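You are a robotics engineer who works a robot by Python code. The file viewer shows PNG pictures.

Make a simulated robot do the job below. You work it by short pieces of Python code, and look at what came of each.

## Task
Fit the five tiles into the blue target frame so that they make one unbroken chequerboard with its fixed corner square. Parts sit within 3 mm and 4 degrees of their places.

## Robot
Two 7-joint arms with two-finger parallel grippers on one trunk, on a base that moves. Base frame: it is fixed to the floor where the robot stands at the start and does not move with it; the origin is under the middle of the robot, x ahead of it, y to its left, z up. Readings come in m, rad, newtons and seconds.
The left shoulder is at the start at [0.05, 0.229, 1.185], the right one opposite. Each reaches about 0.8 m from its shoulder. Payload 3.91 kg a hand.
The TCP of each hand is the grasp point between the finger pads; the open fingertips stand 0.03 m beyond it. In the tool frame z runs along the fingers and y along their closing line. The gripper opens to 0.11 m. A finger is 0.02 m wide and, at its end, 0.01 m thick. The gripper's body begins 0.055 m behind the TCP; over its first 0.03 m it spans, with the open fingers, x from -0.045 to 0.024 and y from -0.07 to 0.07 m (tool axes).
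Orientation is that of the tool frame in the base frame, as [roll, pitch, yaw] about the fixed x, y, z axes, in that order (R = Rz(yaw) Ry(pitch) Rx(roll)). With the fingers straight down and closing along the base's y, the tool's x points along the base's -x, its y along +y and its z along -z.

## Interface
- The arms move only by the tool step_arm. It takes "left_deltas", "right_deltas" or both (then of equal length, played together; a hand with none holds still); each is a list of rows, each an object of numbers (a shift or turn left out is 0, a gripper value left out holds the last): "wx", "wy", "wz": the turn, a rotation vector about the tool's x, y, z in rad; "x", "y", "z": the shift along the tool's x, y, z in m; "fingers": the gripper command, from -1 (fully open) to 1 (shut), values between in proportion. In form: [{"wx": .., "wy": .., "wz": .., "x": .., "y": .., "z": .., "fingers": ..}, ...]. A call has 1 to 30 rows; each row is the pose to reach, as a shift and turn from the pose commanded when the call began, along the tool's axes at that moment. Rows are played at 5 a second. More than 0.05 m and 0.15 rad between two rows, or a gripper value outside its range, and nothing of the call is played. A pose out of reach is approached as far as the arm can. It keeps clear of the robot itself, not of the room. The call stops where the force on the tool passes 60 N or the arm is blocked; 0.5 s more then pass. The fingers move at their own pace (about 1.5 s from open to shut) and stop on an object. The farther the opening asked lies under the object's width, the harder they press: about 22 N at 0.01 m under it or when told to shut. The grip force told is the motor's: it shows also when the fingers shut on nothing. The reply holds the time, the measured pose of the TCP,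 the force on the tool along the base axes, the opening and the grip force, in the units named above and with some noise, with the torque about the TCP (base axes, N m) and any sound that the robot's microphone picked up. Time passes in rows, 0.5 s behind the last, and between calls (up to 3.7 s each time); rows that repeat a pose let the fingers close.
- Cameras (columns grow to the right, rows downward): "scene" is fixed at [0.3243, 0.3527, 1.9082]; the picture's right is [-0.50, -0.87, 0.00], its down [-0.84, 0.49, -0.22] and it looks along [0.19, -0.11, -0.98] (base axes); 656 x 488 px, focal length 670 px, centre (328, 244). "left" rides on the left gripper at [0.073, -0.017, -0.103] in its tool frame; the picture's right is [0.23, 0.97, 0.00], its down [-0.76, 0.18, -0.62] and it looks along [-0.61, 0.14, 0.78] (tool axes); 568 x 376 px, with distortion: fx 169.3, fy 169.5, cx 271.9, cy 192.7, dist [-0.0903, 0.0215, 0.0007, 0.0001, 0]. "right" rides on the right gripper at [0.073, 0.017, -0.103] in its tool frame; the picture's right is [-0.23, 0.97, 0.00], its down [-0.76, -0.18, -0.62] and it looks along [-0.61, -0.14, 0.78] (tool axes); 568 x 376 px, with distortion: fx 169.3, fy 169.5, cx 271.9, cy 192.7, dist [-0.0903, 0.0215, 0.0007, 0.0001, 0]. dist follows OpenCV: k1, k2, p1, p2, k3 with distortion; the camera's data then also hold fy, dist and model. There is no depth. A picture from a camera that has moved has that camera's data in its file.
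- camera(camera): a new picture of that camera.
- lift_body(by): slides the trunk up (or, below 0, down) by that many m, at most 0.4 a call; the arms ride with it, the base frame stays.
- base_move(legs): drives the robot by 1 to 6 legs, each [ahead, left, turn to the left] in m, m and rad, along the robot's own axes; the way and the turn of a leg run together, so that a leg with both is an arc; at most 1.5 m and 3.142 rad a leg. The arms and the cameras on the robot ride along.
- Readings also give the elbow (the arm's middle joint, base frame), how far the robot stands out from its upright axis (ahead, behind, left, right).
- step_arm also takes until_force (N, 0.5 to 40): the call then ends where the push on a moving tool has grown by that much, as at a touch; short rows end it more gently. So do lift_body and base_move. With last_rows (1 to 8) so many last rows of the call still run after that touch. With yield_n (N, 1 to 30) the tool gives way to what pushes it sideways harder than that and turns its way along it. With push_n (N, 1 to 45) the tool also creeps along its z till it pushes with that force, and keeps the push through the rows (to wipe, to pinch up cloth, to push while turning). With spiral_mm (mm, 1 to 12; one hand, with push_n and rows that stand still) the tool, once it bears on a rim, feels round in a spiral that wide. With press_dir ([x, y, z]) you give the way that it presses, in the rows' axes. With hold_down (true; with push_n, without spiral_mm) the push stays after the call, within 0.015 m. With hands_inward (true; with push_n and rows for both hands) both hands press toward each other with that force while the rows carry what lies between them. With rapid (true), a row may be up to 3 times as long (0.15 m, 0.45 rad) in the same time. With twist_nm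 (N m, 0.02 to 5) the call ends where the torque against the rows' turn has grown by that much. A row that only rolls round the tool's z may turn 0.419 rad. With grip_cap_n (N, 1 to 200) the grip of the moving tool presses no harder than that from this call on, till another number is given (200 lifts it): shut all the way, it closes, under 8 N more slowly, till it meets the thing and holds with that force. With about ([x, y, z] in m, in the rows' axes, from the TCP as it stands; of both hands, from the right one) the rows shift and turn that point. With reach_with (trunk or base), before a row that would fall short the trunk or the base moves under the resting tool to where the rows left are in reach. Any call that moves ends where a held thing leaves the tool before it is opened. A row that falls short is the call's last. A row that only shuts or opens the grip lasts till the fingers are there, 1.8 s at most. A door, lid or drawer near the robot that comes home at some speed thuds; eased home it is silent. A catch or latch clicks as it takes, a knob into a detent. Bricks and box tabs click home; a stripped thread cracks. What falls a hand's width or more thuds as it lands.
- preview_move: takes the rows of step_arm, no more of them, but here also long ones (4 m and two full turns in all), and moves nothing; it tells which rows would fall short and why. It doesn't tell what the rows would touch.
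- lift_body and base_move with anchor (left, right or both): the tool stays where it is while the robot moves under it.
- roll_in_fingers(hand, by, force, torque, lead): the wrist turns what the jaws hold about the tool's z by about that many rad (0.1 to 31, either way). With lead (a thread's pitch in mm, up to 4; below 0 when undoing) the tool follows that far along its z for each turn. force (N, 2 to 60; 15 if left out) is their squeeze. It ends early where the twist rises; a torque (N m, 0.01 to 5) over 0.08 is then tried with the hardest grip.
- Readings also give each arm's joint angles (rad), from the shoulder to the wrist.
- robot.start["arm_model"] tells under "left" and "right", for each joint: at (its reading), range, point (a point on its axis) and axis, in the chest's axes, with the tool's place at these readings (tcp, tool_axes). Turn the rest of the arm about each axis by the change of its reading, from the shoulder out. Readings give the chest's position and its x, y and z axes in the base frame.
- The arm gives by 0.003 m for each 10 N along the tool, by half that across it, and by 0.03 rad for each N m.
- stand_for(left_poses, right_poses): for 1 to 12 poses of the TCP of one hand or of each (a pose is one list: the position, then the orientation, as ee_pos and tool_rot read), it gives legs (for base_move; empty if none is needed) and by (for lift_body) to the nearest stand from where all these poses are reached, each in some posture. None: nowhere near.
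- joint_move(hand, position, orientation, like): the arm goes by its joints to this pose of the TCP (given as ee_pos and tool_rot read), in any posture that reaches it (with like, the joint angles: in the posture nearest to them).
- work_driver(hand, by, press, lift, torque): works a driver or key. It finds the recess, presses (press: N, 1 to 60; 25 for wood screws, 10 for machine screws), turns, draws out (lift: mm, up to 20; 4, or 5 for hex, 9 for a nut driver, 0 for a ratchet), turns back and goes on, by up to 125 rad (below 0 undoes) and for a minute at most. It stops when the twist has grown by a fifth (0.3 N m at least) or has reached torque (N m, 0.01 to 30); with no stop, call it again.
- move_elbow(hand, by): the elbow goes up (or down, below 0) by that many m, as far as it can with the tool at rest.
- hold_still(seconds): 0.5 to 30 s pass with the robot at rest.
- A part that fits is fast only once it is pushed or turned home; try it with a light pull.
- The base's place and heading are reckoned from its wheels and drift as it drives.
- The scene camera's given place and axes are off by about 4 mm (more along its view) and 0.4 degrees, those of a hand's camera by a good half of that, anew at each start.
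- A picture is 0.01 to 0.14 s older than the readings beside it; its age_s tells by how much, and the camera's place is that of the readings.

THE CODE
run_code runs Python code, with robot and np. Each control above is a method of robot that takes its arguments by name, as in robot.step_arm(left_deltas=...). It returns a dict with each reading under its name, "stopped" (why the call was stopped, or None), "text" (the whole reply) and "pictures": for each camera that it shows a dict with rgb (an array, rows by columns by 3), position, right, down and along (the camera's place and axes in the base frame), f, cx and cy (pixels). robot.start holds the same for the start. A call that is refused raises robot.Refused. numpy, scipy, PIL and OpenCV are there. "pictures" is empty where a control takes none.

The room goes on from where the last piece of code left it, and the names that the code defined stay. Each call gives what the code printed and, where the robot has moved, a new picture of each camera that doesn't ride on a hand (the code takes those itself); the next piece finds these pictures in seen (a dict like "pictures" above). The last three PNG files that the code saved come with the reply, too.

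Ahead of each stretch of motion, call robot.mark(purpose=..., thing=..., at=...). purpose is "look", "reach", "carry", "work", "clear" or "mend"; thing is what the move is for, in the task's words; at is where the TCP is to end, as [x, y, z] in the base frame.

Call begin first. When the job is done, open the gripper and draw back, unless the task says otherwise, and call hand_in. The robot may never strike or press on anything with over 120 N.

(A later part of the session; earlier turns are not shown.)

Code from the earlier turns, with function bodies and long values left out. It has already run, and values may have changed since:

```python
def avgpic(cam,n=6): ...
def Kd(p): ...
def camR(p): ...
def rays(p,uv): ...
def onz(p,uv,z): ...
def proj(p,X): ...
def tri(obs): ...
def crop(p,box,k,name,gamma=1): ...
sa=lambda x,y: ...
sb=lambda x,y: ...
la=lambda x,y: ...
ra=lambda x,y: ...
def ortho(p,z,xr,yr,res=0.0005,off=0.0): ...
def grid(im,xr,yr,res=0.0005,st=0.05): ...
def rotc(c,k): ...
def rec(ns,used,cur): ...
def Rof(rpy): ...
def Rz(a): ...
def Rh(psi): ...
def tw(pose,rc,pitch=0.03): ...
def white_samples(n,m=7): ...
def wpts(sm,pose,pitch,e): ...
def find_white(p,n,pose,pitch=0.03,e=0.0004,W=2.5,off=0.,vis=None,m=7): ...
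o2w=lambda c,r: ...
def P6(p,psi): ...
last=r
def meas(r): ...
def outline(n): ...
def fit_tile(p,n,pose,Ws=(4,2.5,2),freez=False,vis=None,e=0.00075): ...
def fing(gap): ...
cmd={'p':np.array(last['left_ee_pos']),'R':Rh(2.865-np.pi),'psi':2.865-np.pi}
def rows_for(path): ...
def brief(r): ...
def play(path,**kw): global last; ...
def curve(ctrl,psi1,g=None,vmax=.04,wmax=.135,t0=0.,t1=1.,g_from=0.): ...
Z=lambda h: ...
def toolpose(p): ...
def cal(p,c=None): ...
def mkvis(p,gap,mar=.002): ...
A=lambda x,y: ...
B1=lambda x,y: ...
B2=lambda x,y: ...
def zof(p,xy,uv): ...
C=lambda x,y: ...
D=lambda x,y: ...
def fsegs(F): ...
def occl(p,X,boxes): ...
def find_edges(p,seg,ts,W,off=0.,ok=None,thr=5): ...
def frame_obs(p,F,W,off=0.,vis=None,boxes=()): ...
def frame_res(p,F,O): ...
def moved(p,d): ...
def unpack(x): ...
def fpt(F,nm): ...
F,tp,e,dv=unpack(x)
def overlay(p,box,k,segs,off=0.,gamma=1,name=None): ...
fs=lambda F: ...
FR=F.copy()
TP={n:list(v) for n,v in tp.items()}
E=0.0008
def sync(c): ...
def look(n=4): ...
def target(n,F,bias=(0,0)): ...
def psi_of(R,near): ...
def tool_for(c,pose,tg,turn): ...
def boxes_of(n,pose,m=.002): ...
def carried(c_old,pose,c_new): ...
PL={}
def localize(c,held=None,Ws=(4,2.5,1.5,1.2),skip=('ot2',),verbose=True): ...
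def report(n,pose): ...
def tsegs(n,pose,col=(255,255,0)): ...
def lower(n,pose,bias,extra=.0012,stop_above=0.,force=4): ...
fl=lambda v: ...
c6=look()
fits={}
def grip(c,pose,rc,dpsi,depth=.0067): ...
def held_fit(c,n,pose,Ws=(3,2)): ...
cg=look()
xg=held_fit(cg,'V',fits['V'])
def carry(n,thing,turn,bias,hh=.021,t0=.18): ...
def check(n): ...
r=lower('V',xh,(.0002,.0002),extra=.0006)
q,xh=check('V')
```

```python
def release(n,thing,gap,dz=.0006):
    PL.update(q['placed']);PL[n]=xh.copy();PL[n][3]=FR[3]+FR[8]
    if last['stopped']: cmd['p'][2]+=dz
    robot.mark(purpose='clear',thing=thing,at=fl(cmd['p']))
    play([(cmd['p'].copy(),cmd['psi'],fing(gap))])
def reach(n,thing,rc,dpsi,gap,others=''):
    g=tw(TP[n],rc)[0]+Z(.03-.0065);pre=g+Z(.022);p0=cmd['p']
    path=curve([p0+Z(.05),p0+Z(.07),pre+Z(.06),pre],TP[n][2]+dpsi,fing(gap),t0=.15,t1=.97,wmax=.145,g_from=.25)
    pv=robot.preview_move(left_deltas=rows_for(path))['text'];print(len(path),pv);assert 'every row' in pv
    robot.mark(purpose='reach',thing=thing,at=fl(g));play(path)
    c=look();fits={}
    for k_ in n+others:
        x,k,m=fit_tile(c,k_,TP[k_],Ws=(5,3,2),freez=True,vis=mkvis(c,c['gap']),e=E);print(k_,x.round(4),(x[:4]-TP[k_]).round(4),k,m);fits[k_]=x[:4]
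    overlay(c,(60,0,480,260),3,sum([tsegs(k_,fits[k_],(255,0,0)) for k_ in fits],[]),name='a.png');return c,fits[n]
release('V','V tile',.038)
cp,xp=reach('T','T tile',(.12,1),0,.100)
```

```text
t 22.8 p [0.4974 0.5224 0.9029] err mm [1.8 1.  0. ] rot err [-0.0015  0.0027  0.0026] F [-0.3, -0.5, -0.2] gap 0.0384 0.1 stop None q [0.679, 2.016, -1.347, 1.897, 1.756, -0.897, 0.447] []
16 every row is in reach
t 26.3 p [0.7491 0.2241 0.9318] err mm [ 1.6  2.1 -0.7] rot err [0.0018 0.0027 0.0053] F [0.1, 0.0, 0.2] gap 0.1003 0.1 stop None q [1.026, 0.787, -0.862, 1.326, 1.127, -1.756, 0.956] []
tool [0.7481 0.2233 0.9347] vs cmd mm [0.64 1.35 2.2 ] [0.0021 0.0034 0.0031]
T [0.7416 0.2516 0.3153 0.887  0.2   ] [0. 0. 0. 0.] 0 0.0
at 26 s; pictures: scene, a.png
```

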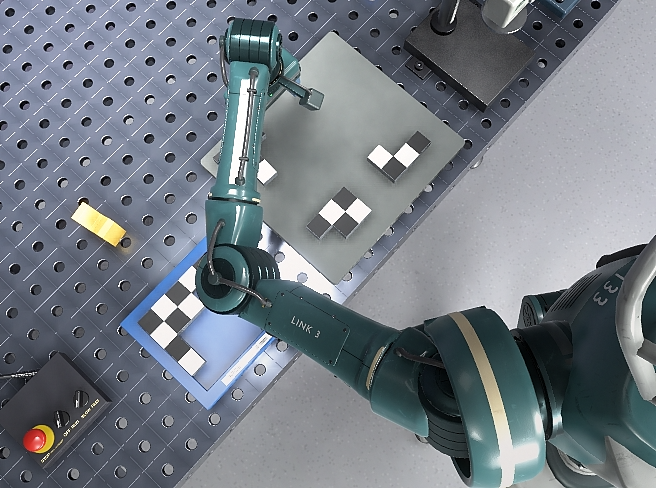

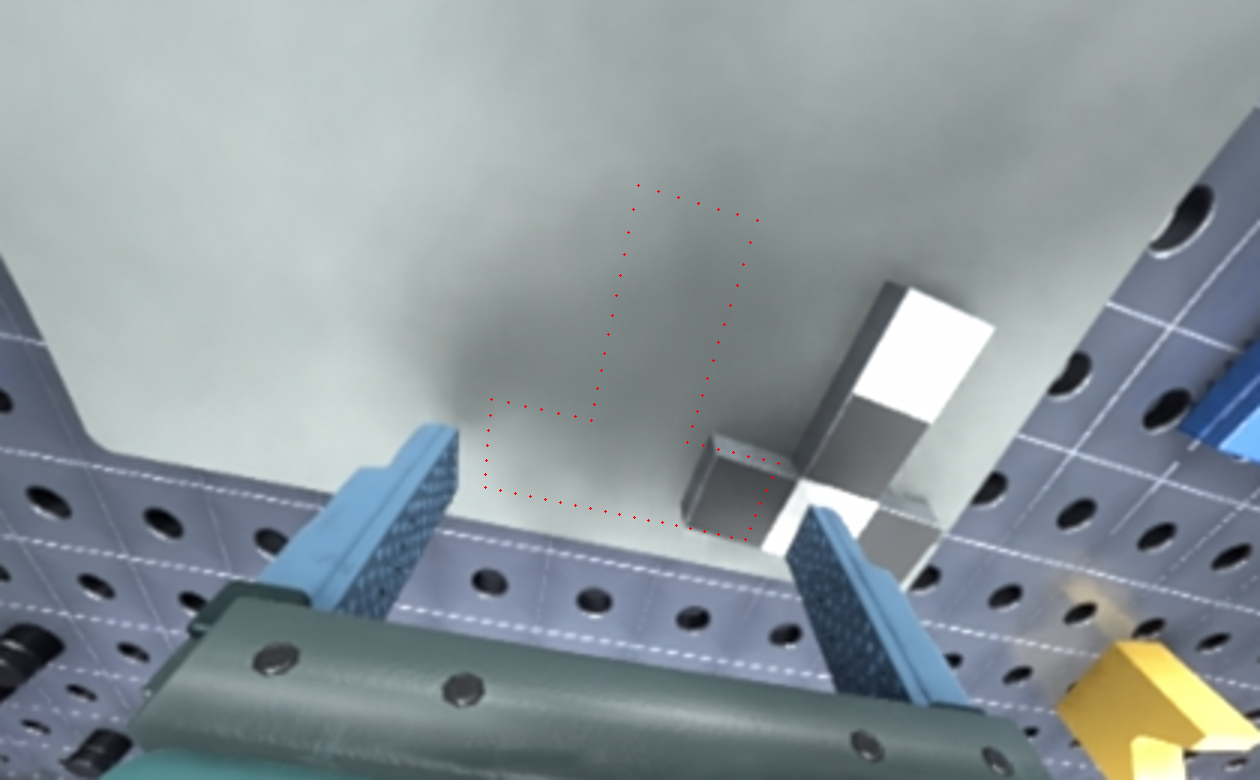

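```python
K3=lambda x,y:(60+x/3-.5,y/3-.5)
X=onz(cp,[K3(908,289),K3(994,327),K3(929,421),K3(854,393)],.888);print(X)
cen=X.mean(0);d=(X[2]+X[3]-X[0]-X[1]);th=np.arctan2(d[1],d[0])
o=cen+Rz(th)@[.06,.03,0]
x,k,m=fit_tile(cp,'T',[o[0],o[1],th,.888],Ws=(5,3,2),freez=True,vis=mkvis(cp,cp['gap']),e=E);print(x,k,m);xp=x[:4]
c2_=look();x2,k,m=fit_tile(c2_,'T',xp,Ws=(5,3,2),freez=True,vis=mkvis(cp,cp['gap']),e=E);print(x2,k,m)
overlay(c2_,(60,0,480,260),3,tsegs('T',xp,(255,0,0)),name='a.png')
SD=dv[0].copy()
def scene_check(loose,name='b.png'):
    Sx=moved(avgpic('scene',4),SD)
    overlay(Sx,(100,20,480,420),3,fs(FR)[::6]+sum([tsegs(k,TP[k],(255,0,0)) for k in loose],[])+sum([tsegs(k,PL[k],(255,0,255)) for k in PL],[]),.5,name=name);return Sx
TP['T']=list(xp);Sx=scene_check('TJP');print(last['text'])
```

```text
[[0.66516919 0.25707095 0.888     ]
 [0.65801735 0.28490757 0.888     ]
 [0.68659307 0.29087528 0.888     ]
 [0.69324294 0.26488888 0.888     ]]
[0.72662766 0.31791059 0.23610894 0.88803409 0.44320714] 45 0.06270768071237065
tool [0.7481 0.2233 0.9347] vs cmd mm [0.64 1.35 2.2 ] [0.0021 0.0034 0.0031]
[0.72663089 0.3179513  0.23611516 0.88789043 0.34908323] 45 0.05196171365825708
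clock: 26.3
left_ee_pos: [0.7491, 0.2241, 0.9318]
left_tool_rot: [3.139, -0.002, -2.821]
left_contact_force: [0.1, 0.0, 0.2]
left_ft_torque: [-0.01, -0.01, 0.02]
left_finger_gap: 0.1003
left_finger_force: 0.1
left_joint angles: [1.026, 0.787, -0.862, 1.326, 1.127, -1.756, 0.956]
left_elbow: [0.5, 0.3864, 1.077]
right_ee_pos: [0.5246, -0.435, 1.0963]
right_tool_rot: [-3.14, -0.001, 2.864]
right_contact_force: [0.4, 0.4, 0.9]
right_ft_torque: [-0.02, -0.01, 0.0]
right_finger_gap: 0.1101
right_finger_force: 0.0
right_joint angles: [1.792, 0.977, -1.574, 1.492, -1.459, 1.761, -2.615]
right_elbow: [0.2315, -0.4887, 1.2281]
left joints allow a turn about the tool's z of: [4.014, -2.269]
trunk travel left (down, up): [-0.405, 0.098]
robot x, y, heading: [0.1386, 0.0321, -0.277]
stands out: [0.588, 0.295, 0.509, 0.535]
chest position: [0.137, 0.0321, 1.1854]
chest axes: [[0.9621, -0.2726, -0.0001], [0.2726, 0.9621, -0.0001], [0.0001, 0.0, 1.0]]
at 26 s; pictures: a.png, b.png
```

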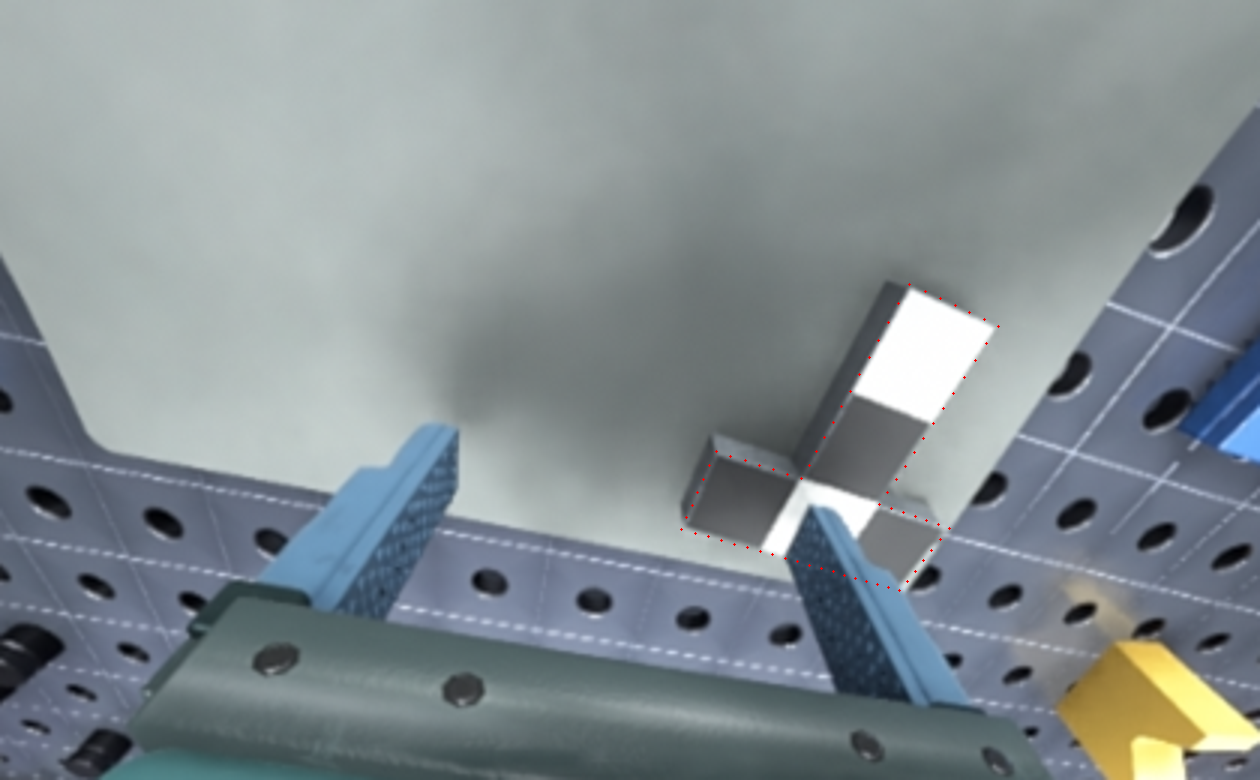

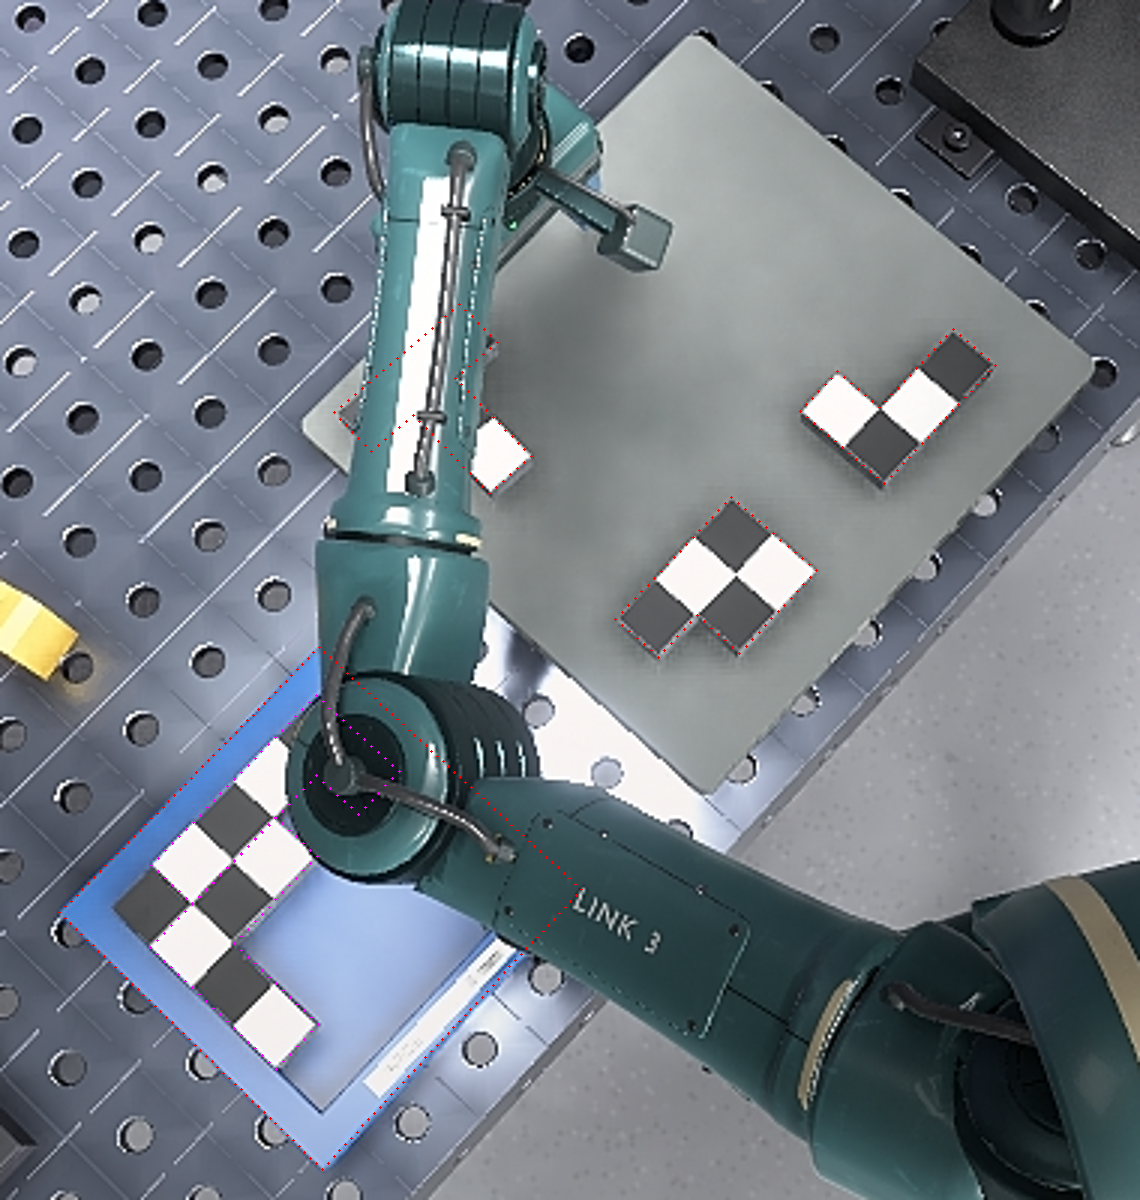

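```python
t,R=cp['tool'];d=tw(xp,(.12,1))[0]-(t+R@[0,0,.03]);d[2]=-.002;ps=cmd['psi']+xp[2]-psi_of(R,0)
p0=cmd['p'].copy();robot.mark(purpose='reach',thing='T tile',at=fl(p0+d-Z(.02)))
play(curve([p0+d/2+Z(.004),p0+d],ps,vmax=.03))
h=xp.copy();cp=look();x,k,m=fit_tile(cp,'T',h,Ws=(5,3,2),freez=True,vis=mkvis(cp,cp['gap']),e=E);print(x,k,m);xp=x[:4]
assert k>35 and m<.2 and np.abs(xp-h)[:2].max()<.005
grip(cp,xp,(.12,1),0)
cg=look();xg=held_fit(cg,'T',xp)
overlay(cg,(60,0,480,260),3,tsegs('T',xg,(255,0,0)),name='a.png');
```

```text
t 27.5 p [0.7303 0.2867 0.9315] err mm [0.7 0.2 1. ] rot err [-0.0003 -0.0011  0.0036] F [0.2, 0.6, 0.9] gap 0.1003 0.1 stop None q [0.935, 0.963, -0.813, 1.422, 1.192, -1.717, 0.808] []
tool [0.7292 0.287  0.9324] vs cmd mm [-0.43  0.49  1.9 ] [ 0.0003 -0.0008  0.0023]
[0.72652816 0.31805293 0.22962126 0.88790766 0.27272628] 56 0.07650292576187918
delta [ 0.0006  0.001  -0.0212] -0.0057
t 29.4 p [0.731  0.288  0.9108] err mm [0.7 0.5 1.5] rot err [ 0.0025  0.0006 -0.0007] F [-0.2, 0.2, 0.0] gap 0.0883 21.9 stop None q [0.901, 0.953, -0.822, 1.398, 1.176, -1.67, 0.787] []
tool [0.7301 0.2885 0.9105] vs cmd mm [-0.18  0.99  1.19] [ 0.002  -0.0005  0.0015]
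T change [-0.0001  0.0007  0.0027 -0.0003] 56 0.07 grip depth 0.0071
at 29 s; pictures: scene, a.png
```

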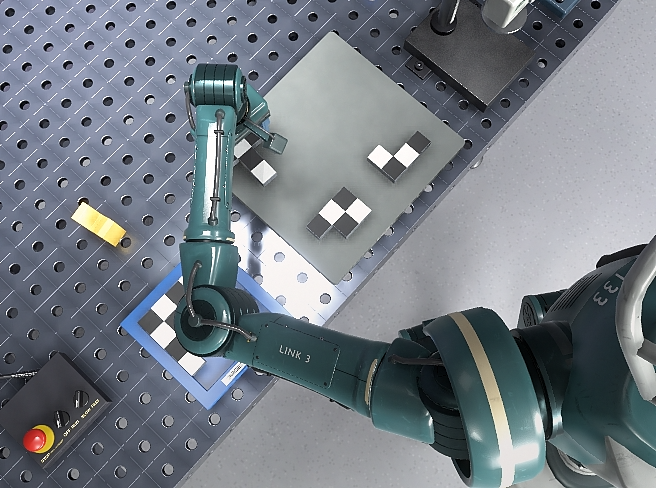

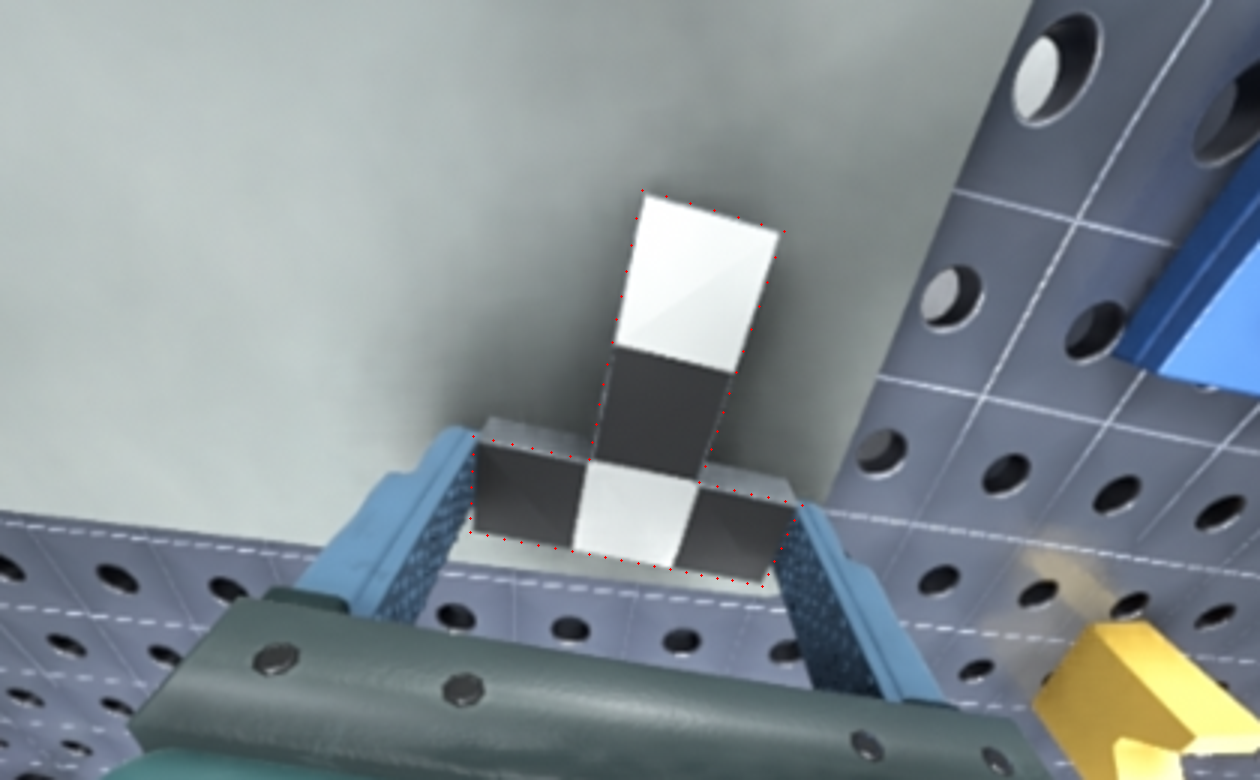

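```python
carry('T','T tile',-3.06,(-.0001,0.),t0=.08)
q,xh=check('T')
```

```text
[[-0.0, 0.0, 1.0, 0.23], [-0.0, 0.0, 5.0, 0.23], [-0.0, 0.0, 11.0, 0.21], [-0.0, 0.0, 20.0, 0.14], [-3.0, 2.0, 31.0, 0.02], [-12.0, 8.0, 39.0, -0.12], [-25.0, 17.0, 44.0, -0.26], [-40.0, 27.0, 47.0, -0.41], [-57.0, 39.0, 49.0, -0.55], [-74.0, 50.0, 50.0, -0.7], [-91.0, 61.0, 51.0, -0.84], [-108.0, 73.0, 51.0, -0.99], [-125.0, 84.0, 52.0, -1.13], [-142.0, 96.0, 52.0, -1.28], [-159.0, 107.0, 51.0, -1.42], [-176.0, 118.0, 51.0, -1.57], [-193.0, 130.0, 50.0, -1.71], [-210.0, 141.0, 49.0, -1.86], [-226.0, 153.0, 47.0, -2.0], [-242.0, 163.0, 45.0, -2.15], [-255.0, 172.0, 42.0, -2.29], [-266.0, 179.0, 38.0, -2.44], [-274.0, 185.0, 32.0, -2.58], [-279.0, 188.0, 25.0, -2.71], [-280.0, 188.0, 19.0, -2.8], [-280.0, 188.0, 15.0, -2.83], [-280.0, 188.0, 14.0, -2.84]]
every row is in reach
t 35.0 p [0.451  0.4768 0.9241] err mm [0.5 0.8 1.1] rot err [-0.0019 -0.0027  0.0008] F [0.3, -0.3, -1.1] gap 0.0883 21.3 stop None q [0.761, 2.159, -1.408, 2.169, 1.648, -0.892, -2.539] []
tool [0.4504 0.4756 0.9244] vs cmd mm [-0.19 -0.41  1.4 ] [-0.0012 -0.0014 -0.0035]
cam shift [ 0.0016  0.0011 -0.0003  0.      0.0004  0.0051  0.3611] tool [0.4521 0.4764 0.9241] med 0.14
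{'ot1': (12, 0.09), 'ot3': (23, 0.02), 'it3': (14, 0.4), 'ib3': (14, -0.2)} {'L': 54, 'V': 60}
L off mm (far,left,up) [0.33 0.02 0.  ] deg 0.12 max [0.4  0.03]
V off mm (far,left,up) [ 0.65 -0.28  0.  ] deg 0.27 max [0.85 0.48]
T off mm (far,left,up) [ 1.51 -0.1  22.11] deg 0.09 max [1.56 0.12]
T change [-0.      0.      0.0012  0.0001] 56 0.05 grip depth 0.0072
T off mm (far,left,up) [ 1.46 -0.07 22.2 ] deg 0.16 max [1.54 0.12]
at 35 s; pictures: scene, a.png
```

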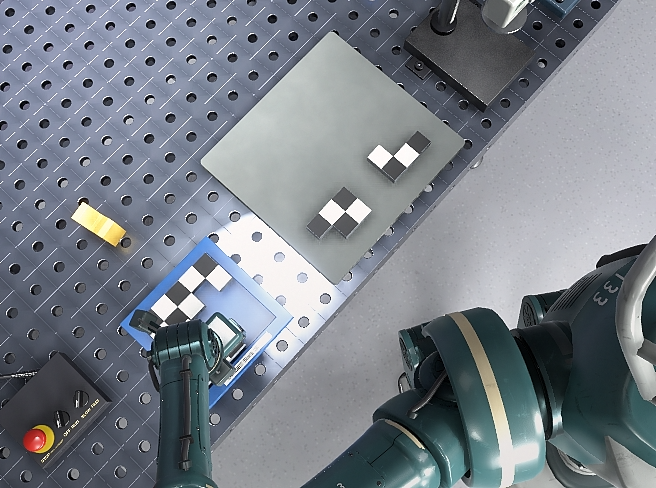

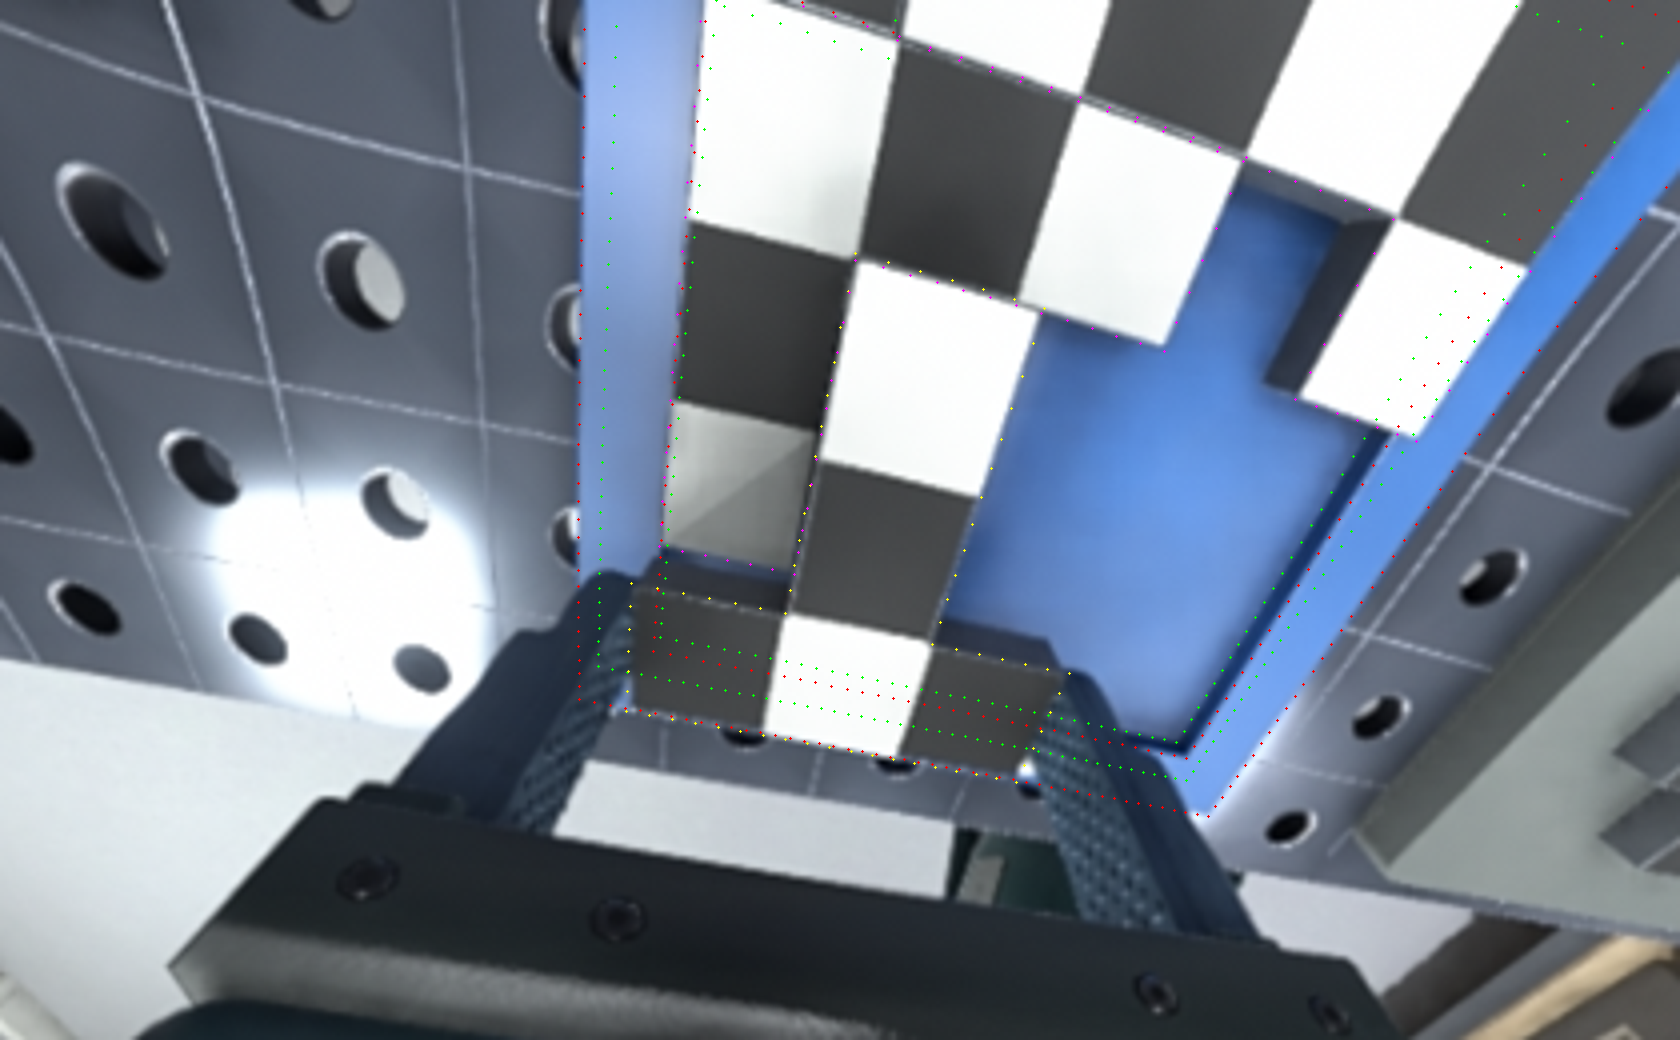

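```python
PL.update(q['placed'])
r=lower('T',xh,(.0,-.0001),extra=.0003)
q,xh=check('T');print(r['left_ft_torque'])
```

```text
t 36.8 p [0.4495 0.4757 0.9021] err mm [0.3 0.2 1.6] rot err [ 0.     -0.0021  0.0056] F [0.5, 0.2, -0.2] gap 0.0883 22.1 stop stopped in row 5 (left hand): the force on the tool changed by as much as was asked; the commanded pose now lies on the row's line, as far along as the tool got q [0.74, 2.115, -1.452, 2.155, 1.592, -0.838, -2.499] []
tool [0.449  0.4762 0.9035] vs cmd mm [-0.21  0.66  3.07] [-0.0014 -0.0004  0.002 ]
cam shift [ 0.0015  0.0001 -0.0007 -0.0007 -0.0001  0.0008  0.3664] tool [0.4505 0.4761 0.9029] med 0.12
{'ot1': (11, 0.16), 'ot3': (21, 0.11), 'it3': (14, 0.61), 'ib3': (14, -0.09)} {'L': 43, 'V': 68}
L off mm (far,left,up) [0.21 0.06 0.  ] deg 0.06 max [0.25 0.07]
V off mm (far,left,up) [ 0.65 -0.18  0.  ] deg 0.14 max [0.75 0.29]
T off mm (far,left,up) [-0.12  0.09  0.93] deg -0.0 max [0.12 0.09]
T change [ 0.      0.0001 -0.0001  0.0003] 53 0.05 grip depth 0.0075
T off mm (far,left,up) [-0.08  0.13  1.27] deg -0.01 max [0.08 0.13]
[0.02, 0.02, -0.04]
at 37 s; pictures: scene, a.png
```

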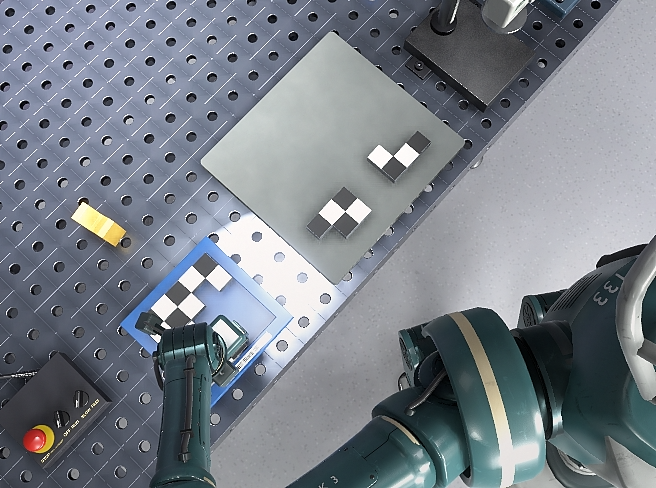

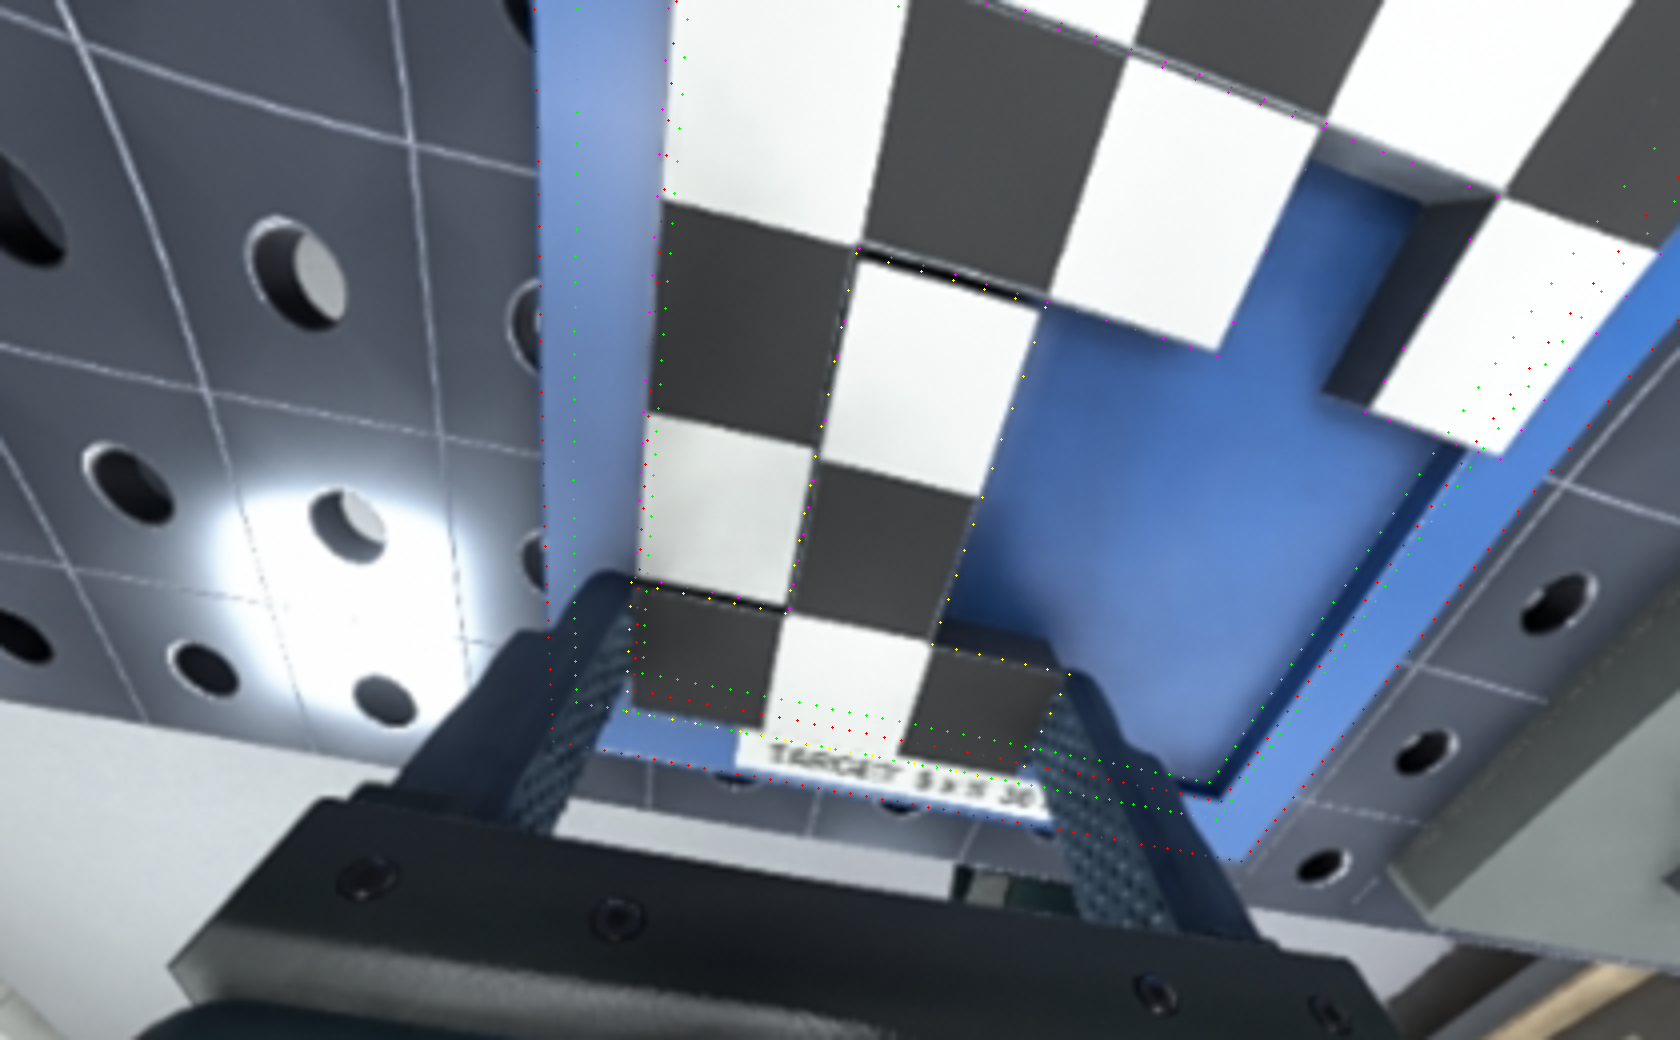

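```python
release('T','T tile',.098)
cp,xp=reach('J','small L tile',(1,1.0),-np.pi/2,.040)
```

```text
t 37.3 p [0.4495 0.4758 0.9021] err mm [0.3 0.3 1. ] rot err [ 0.     -0.0021  0.0056] F [-0.3, 0.0, 0.6] gap 0.0983 0.0 stop None q [0.74, 2.115, -1.452, 2.155, 1.592, -0.838, -2.499] []
17 every row is in reach
t 41.4 p [0.5887 0.0635 0.9337] err mm [2.6 0.3 1.2] rot err [ 0.0011 -0.0001  0.0027] F [0.6, -0.9, -0.4] gap 0.0405 0.0 stop None q [1.073, 0.677, -1.161, 1.899, 1.23, -1.766, 0.131] []
tool [0.5879 0.0637 0.9341] vs cmd mm [1.73 0.52 1.67] [0.0024 0.0005 0.0054]
J [0.6057 0.101  0.3148 0.8868 0.1978] [ 0.0001  0.0002  0.0043 -0.0001] 50 0.08561732585573104
at 41 s; pictures: scene, a.png
```

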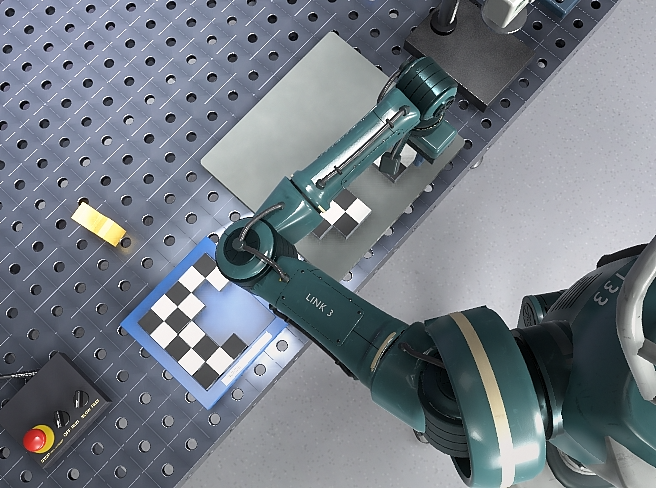

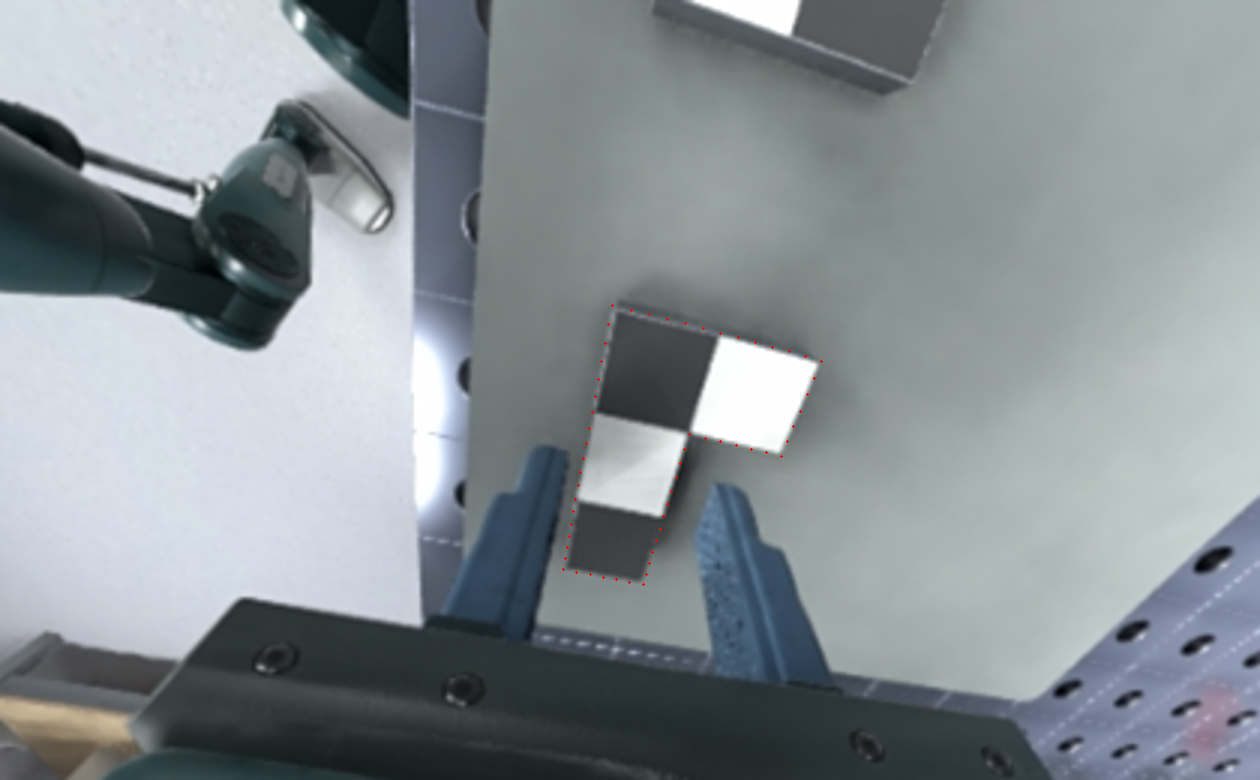

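```python
grip(cp,xp,(1,1.0),-np.pi/2,depth=.0065)
cg=look();xg=held_fit(cg,'J',xp)
overlay(cg,(60,0,480,260),3,tsegs('J',xg,(255,0,0)),name='b.png')
assert abs(cg['gap']-.0283)<.001 and np.abs(xg-xp)[[0,1,3]].max()<.004
carry('J','small L tile',np.pi/2,(0,-.0002),t0=.15)
q,xh=check('J')
```

```text
delta [-0.0014 -0.0005 -0.0238] -0.0011
t 42.8 p [0.5854 0.0643 0.91  ] err mm [0.7 1.7 1.3] rot err [0.0027 0.0015 0.0018] F [-0.8, 0.0, -1.2] gap 0.0283 21.5 stop None q [1.033, 0.675, -1.185, 1.885, 1.187, -1.721, 0.117] []
tool [0.5858 0.0638 0.9109] vs cmd mm [1.05 1.11 2.21] [0.0021 0.0024 0.0018]
J change [-0.0002  0.0001 -0.0072  0.0008] 37 0.05 grip depth 0.0068
[[-0.0, 0.0, 4.0, -1.26], [-0.0, 0.0, 15.0, -1.26], [-1.0, 4.0, 32.0, -1.25], [-6.0, 26.0, 43.0, -1.15], [-14.0, 58.0, 48.0, -1.01], [-22.0, 92.0, 51.0, -0.88], [-31.0, 126.0, 52.0, -0.74], [-39.0, 160.0, 52.0, -0.61], [-47.0, 194.0, 52.0, -0.47], [-56.0, 228.0, 51.0, -0.33], [-64.0, 262.0, 49.0, -0.2], [-72.0, 294.0, 45.0, -0.06], [-77.0, 318.0, 39.0, 0.08], [-81.0, 333.0, 29.0, 0.21], [-82.0, 335.0, 18.0, 0.3], [-82.0, 335.0, 15.0, 0.31]]
every row is in reach
t 46.3 p [0.5047 0.3989 0.9257] err mm [1.6 1.1 2.4] rot err [-0.0015 -0.0005 -0.0026] F [-0.2, -0.2, -0.1] gap 0.0281 21.9 stop None q [0.749, 1.909, -1.194, 2.208, 1.531, -1.091, 0.948] []
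tool [0.5041 0.3984 0.9259] vs cmd mm [1.   0.64 2.59] [-0.0032 -0.0018 -0.0016]
cam shift [-0.0001 -0.0006 -0.0008  0.      0.0006  0.0002  0.4271] tool [0.504  0.3978 0.925 ] med 0.07
{'ot1': (18, 0.05), 'it2': (9, 0.01), 'ot3': (10, 0.01)} {'L': 0, 'V': 47, 'T': 54}
L off mm (far,left,up) [0.21 0.06 0.  ] deg 0.06 max [0.25 0.07]
V off mm (far,left,up) [0.77 0.12 0.  ] deg 0.12 max [0.86 0.16]
T off mm (far,left,up) [-0.09  0.3   0.  ] deg 0.01 max [0.09 0.31]
J off mm (far,left,up) [ 0.84 -0.5  22.57] deg -0.08 max [0.87 0.55]
J change [0.     0.     0.0005 0.0001] 42 0.06 grip depth 0.0068
J off mm (far,left,up) [ 0.87 -0.46 22.7 ] deg -0.05 max [0.89 0.49]
at 46 s; pictures: scene, b.png, a.png
```

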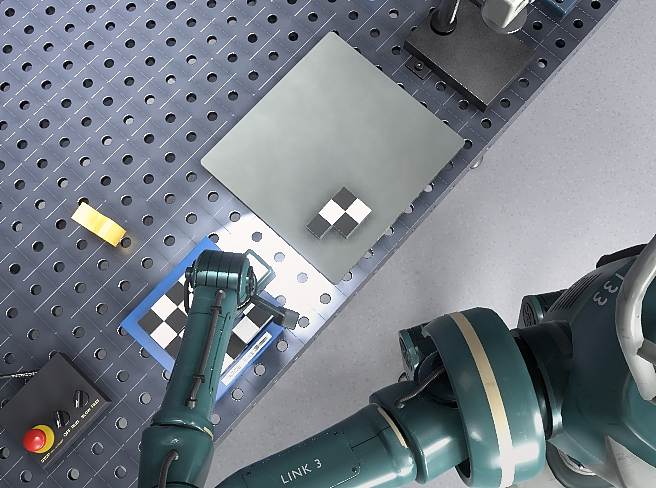

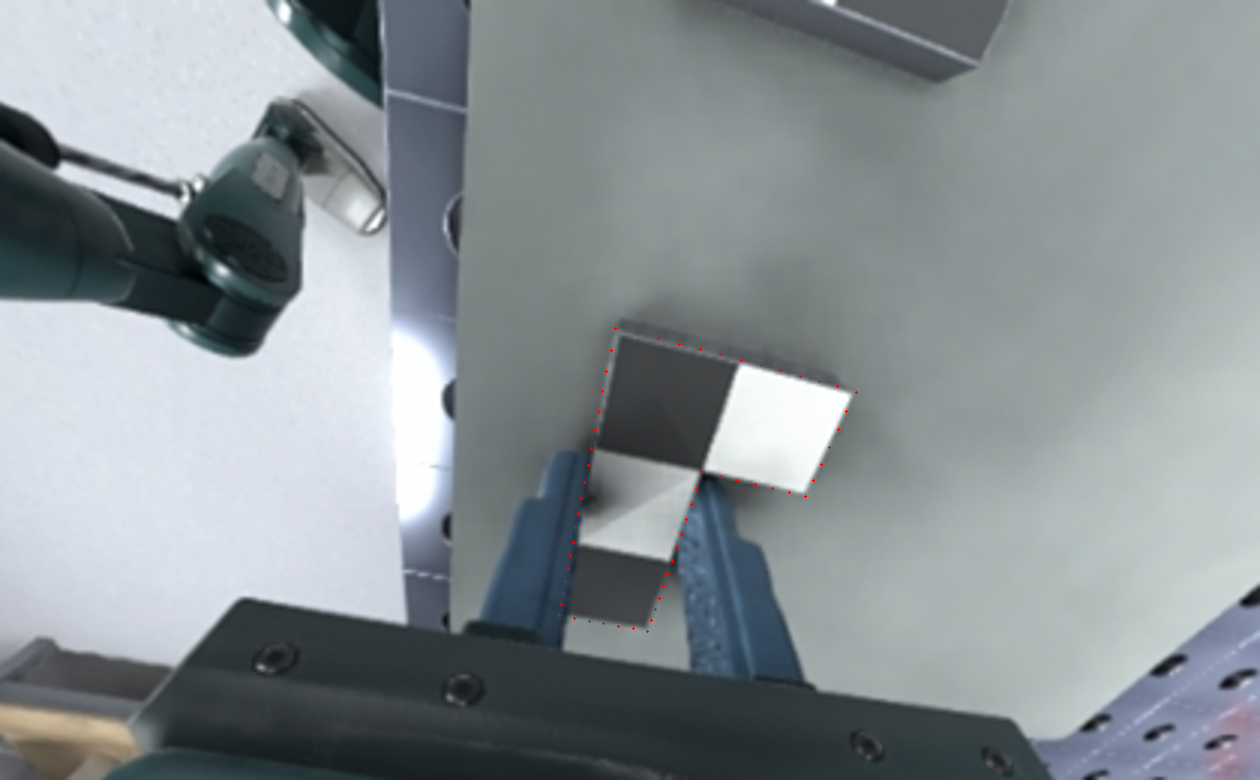

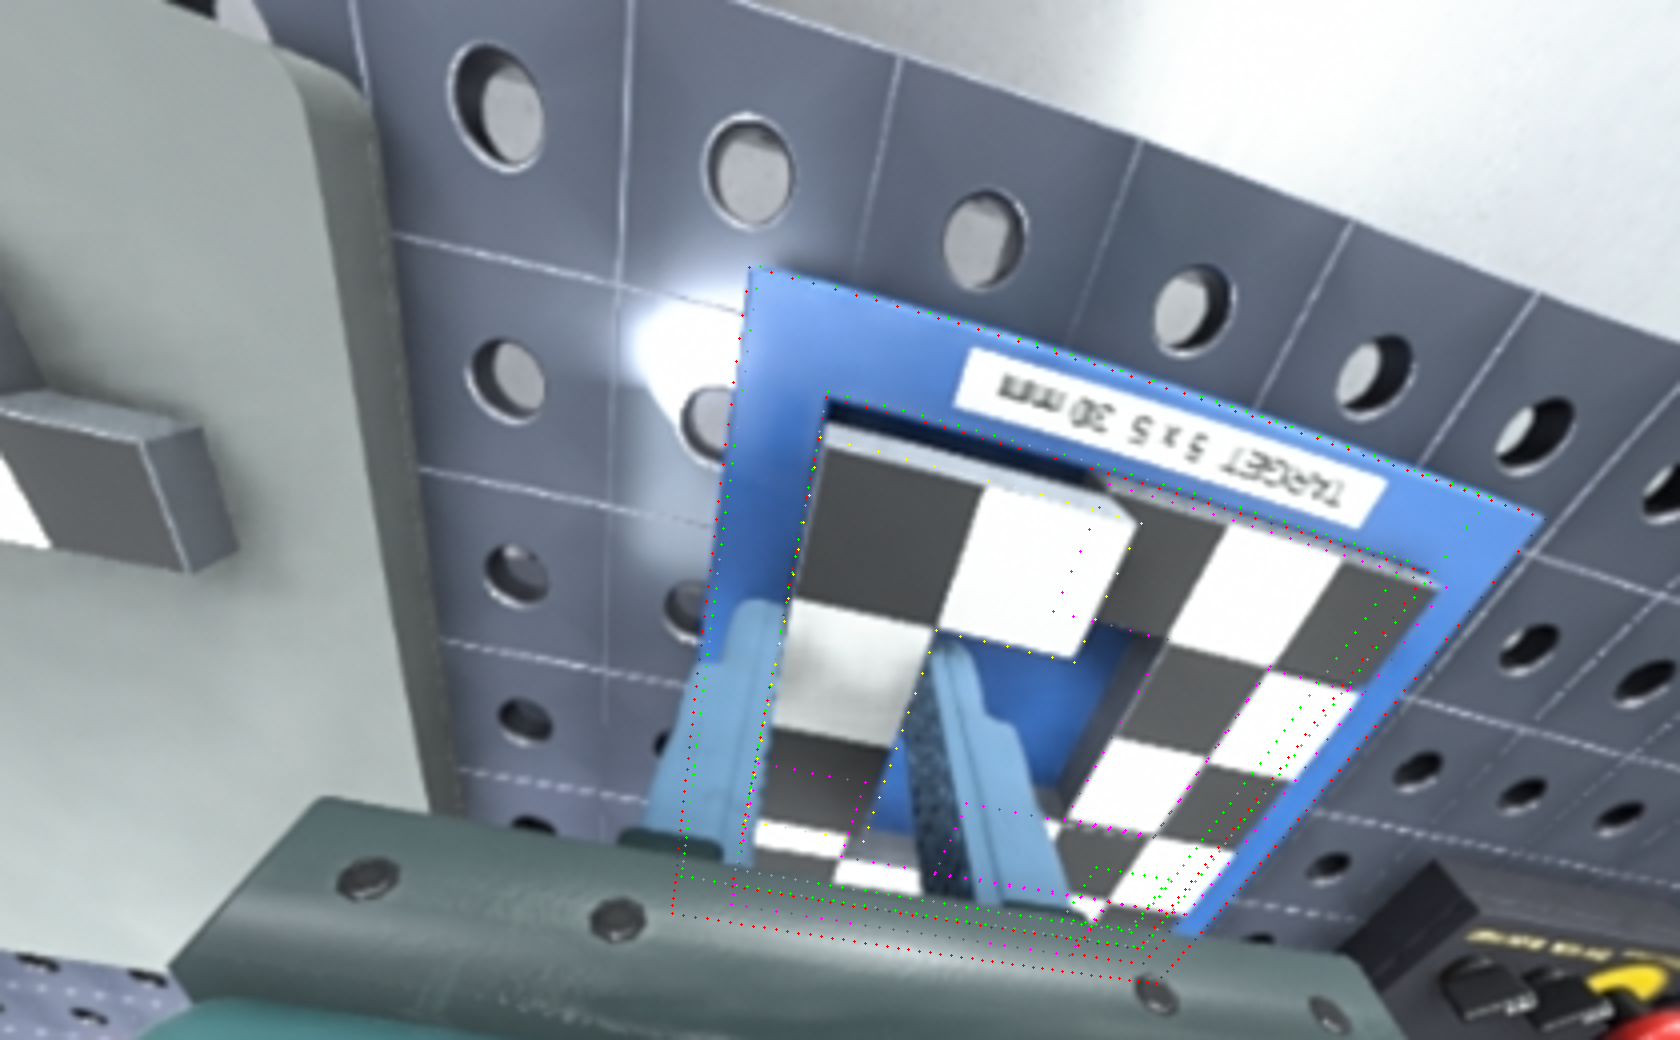

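```python
r=lower('J',xh,(-.0001,-.0001),extra=.0003)
q,xh=check('J');print(r['left_ft_torque'])
```

```text
t 48.4 p [0.503  0.3988 0.9028] err mm [0.9 1.  2.5] rot err [0.0006 0.0002 0.0035] F [0.3, 0.4, 0.6] gap 0.0281 22.0 stop stopped in row 6 (left hand): the force on the tool changed by as much as was asked; the commanded pose now lies on the row's line, as far along as the tool got q [0.717, 1.876, -1.234, 2.192, 1.475, -1.038, 0.979] []
tool [0.5035 0.3996 0.9052] vs cmd mm [1.36 1.78 4.9 ] [-0.0008 -0.0022  0.003 ]
cam shift [-0.0005 -0.0018 -0.0028 -0.0002 -0.0003  0.0032  0.3415] tool [0.5028 0.398  0.9024] med 0.07
{'ot1': (15, 0.07), 'ot3': (8, -0.01)} {'L': 0, 'V': 35, 'T': 53}
L off mm (far,left,up) [0.21 0.06 0.  ] deg 0.06 max [0.25 0.07]
V off mm (far,left,up) [ 0.68 -0.3   0.  ] deg 0.24 max [0.86 0.48]
T off mm (far,left,up) [-0.08 -0.12  0.  ] deg 0.16 max [0.16 0.17]
J off mm (far,left,up) [-0.2   0.04 -0.  ] deg 0.41 max [0.36 0.3 ]
J change [-0.0001 -0.0001  0.002   0.0003] 42 0.05 grip depth 0.0069
J off mm (far,left,up) [-0.27 -0.02  0.33] deg 0.52 max [0.47 0.32]
[-0.01, 0.0, 0.0]
at 48 s; pictures: scene, a.png
```

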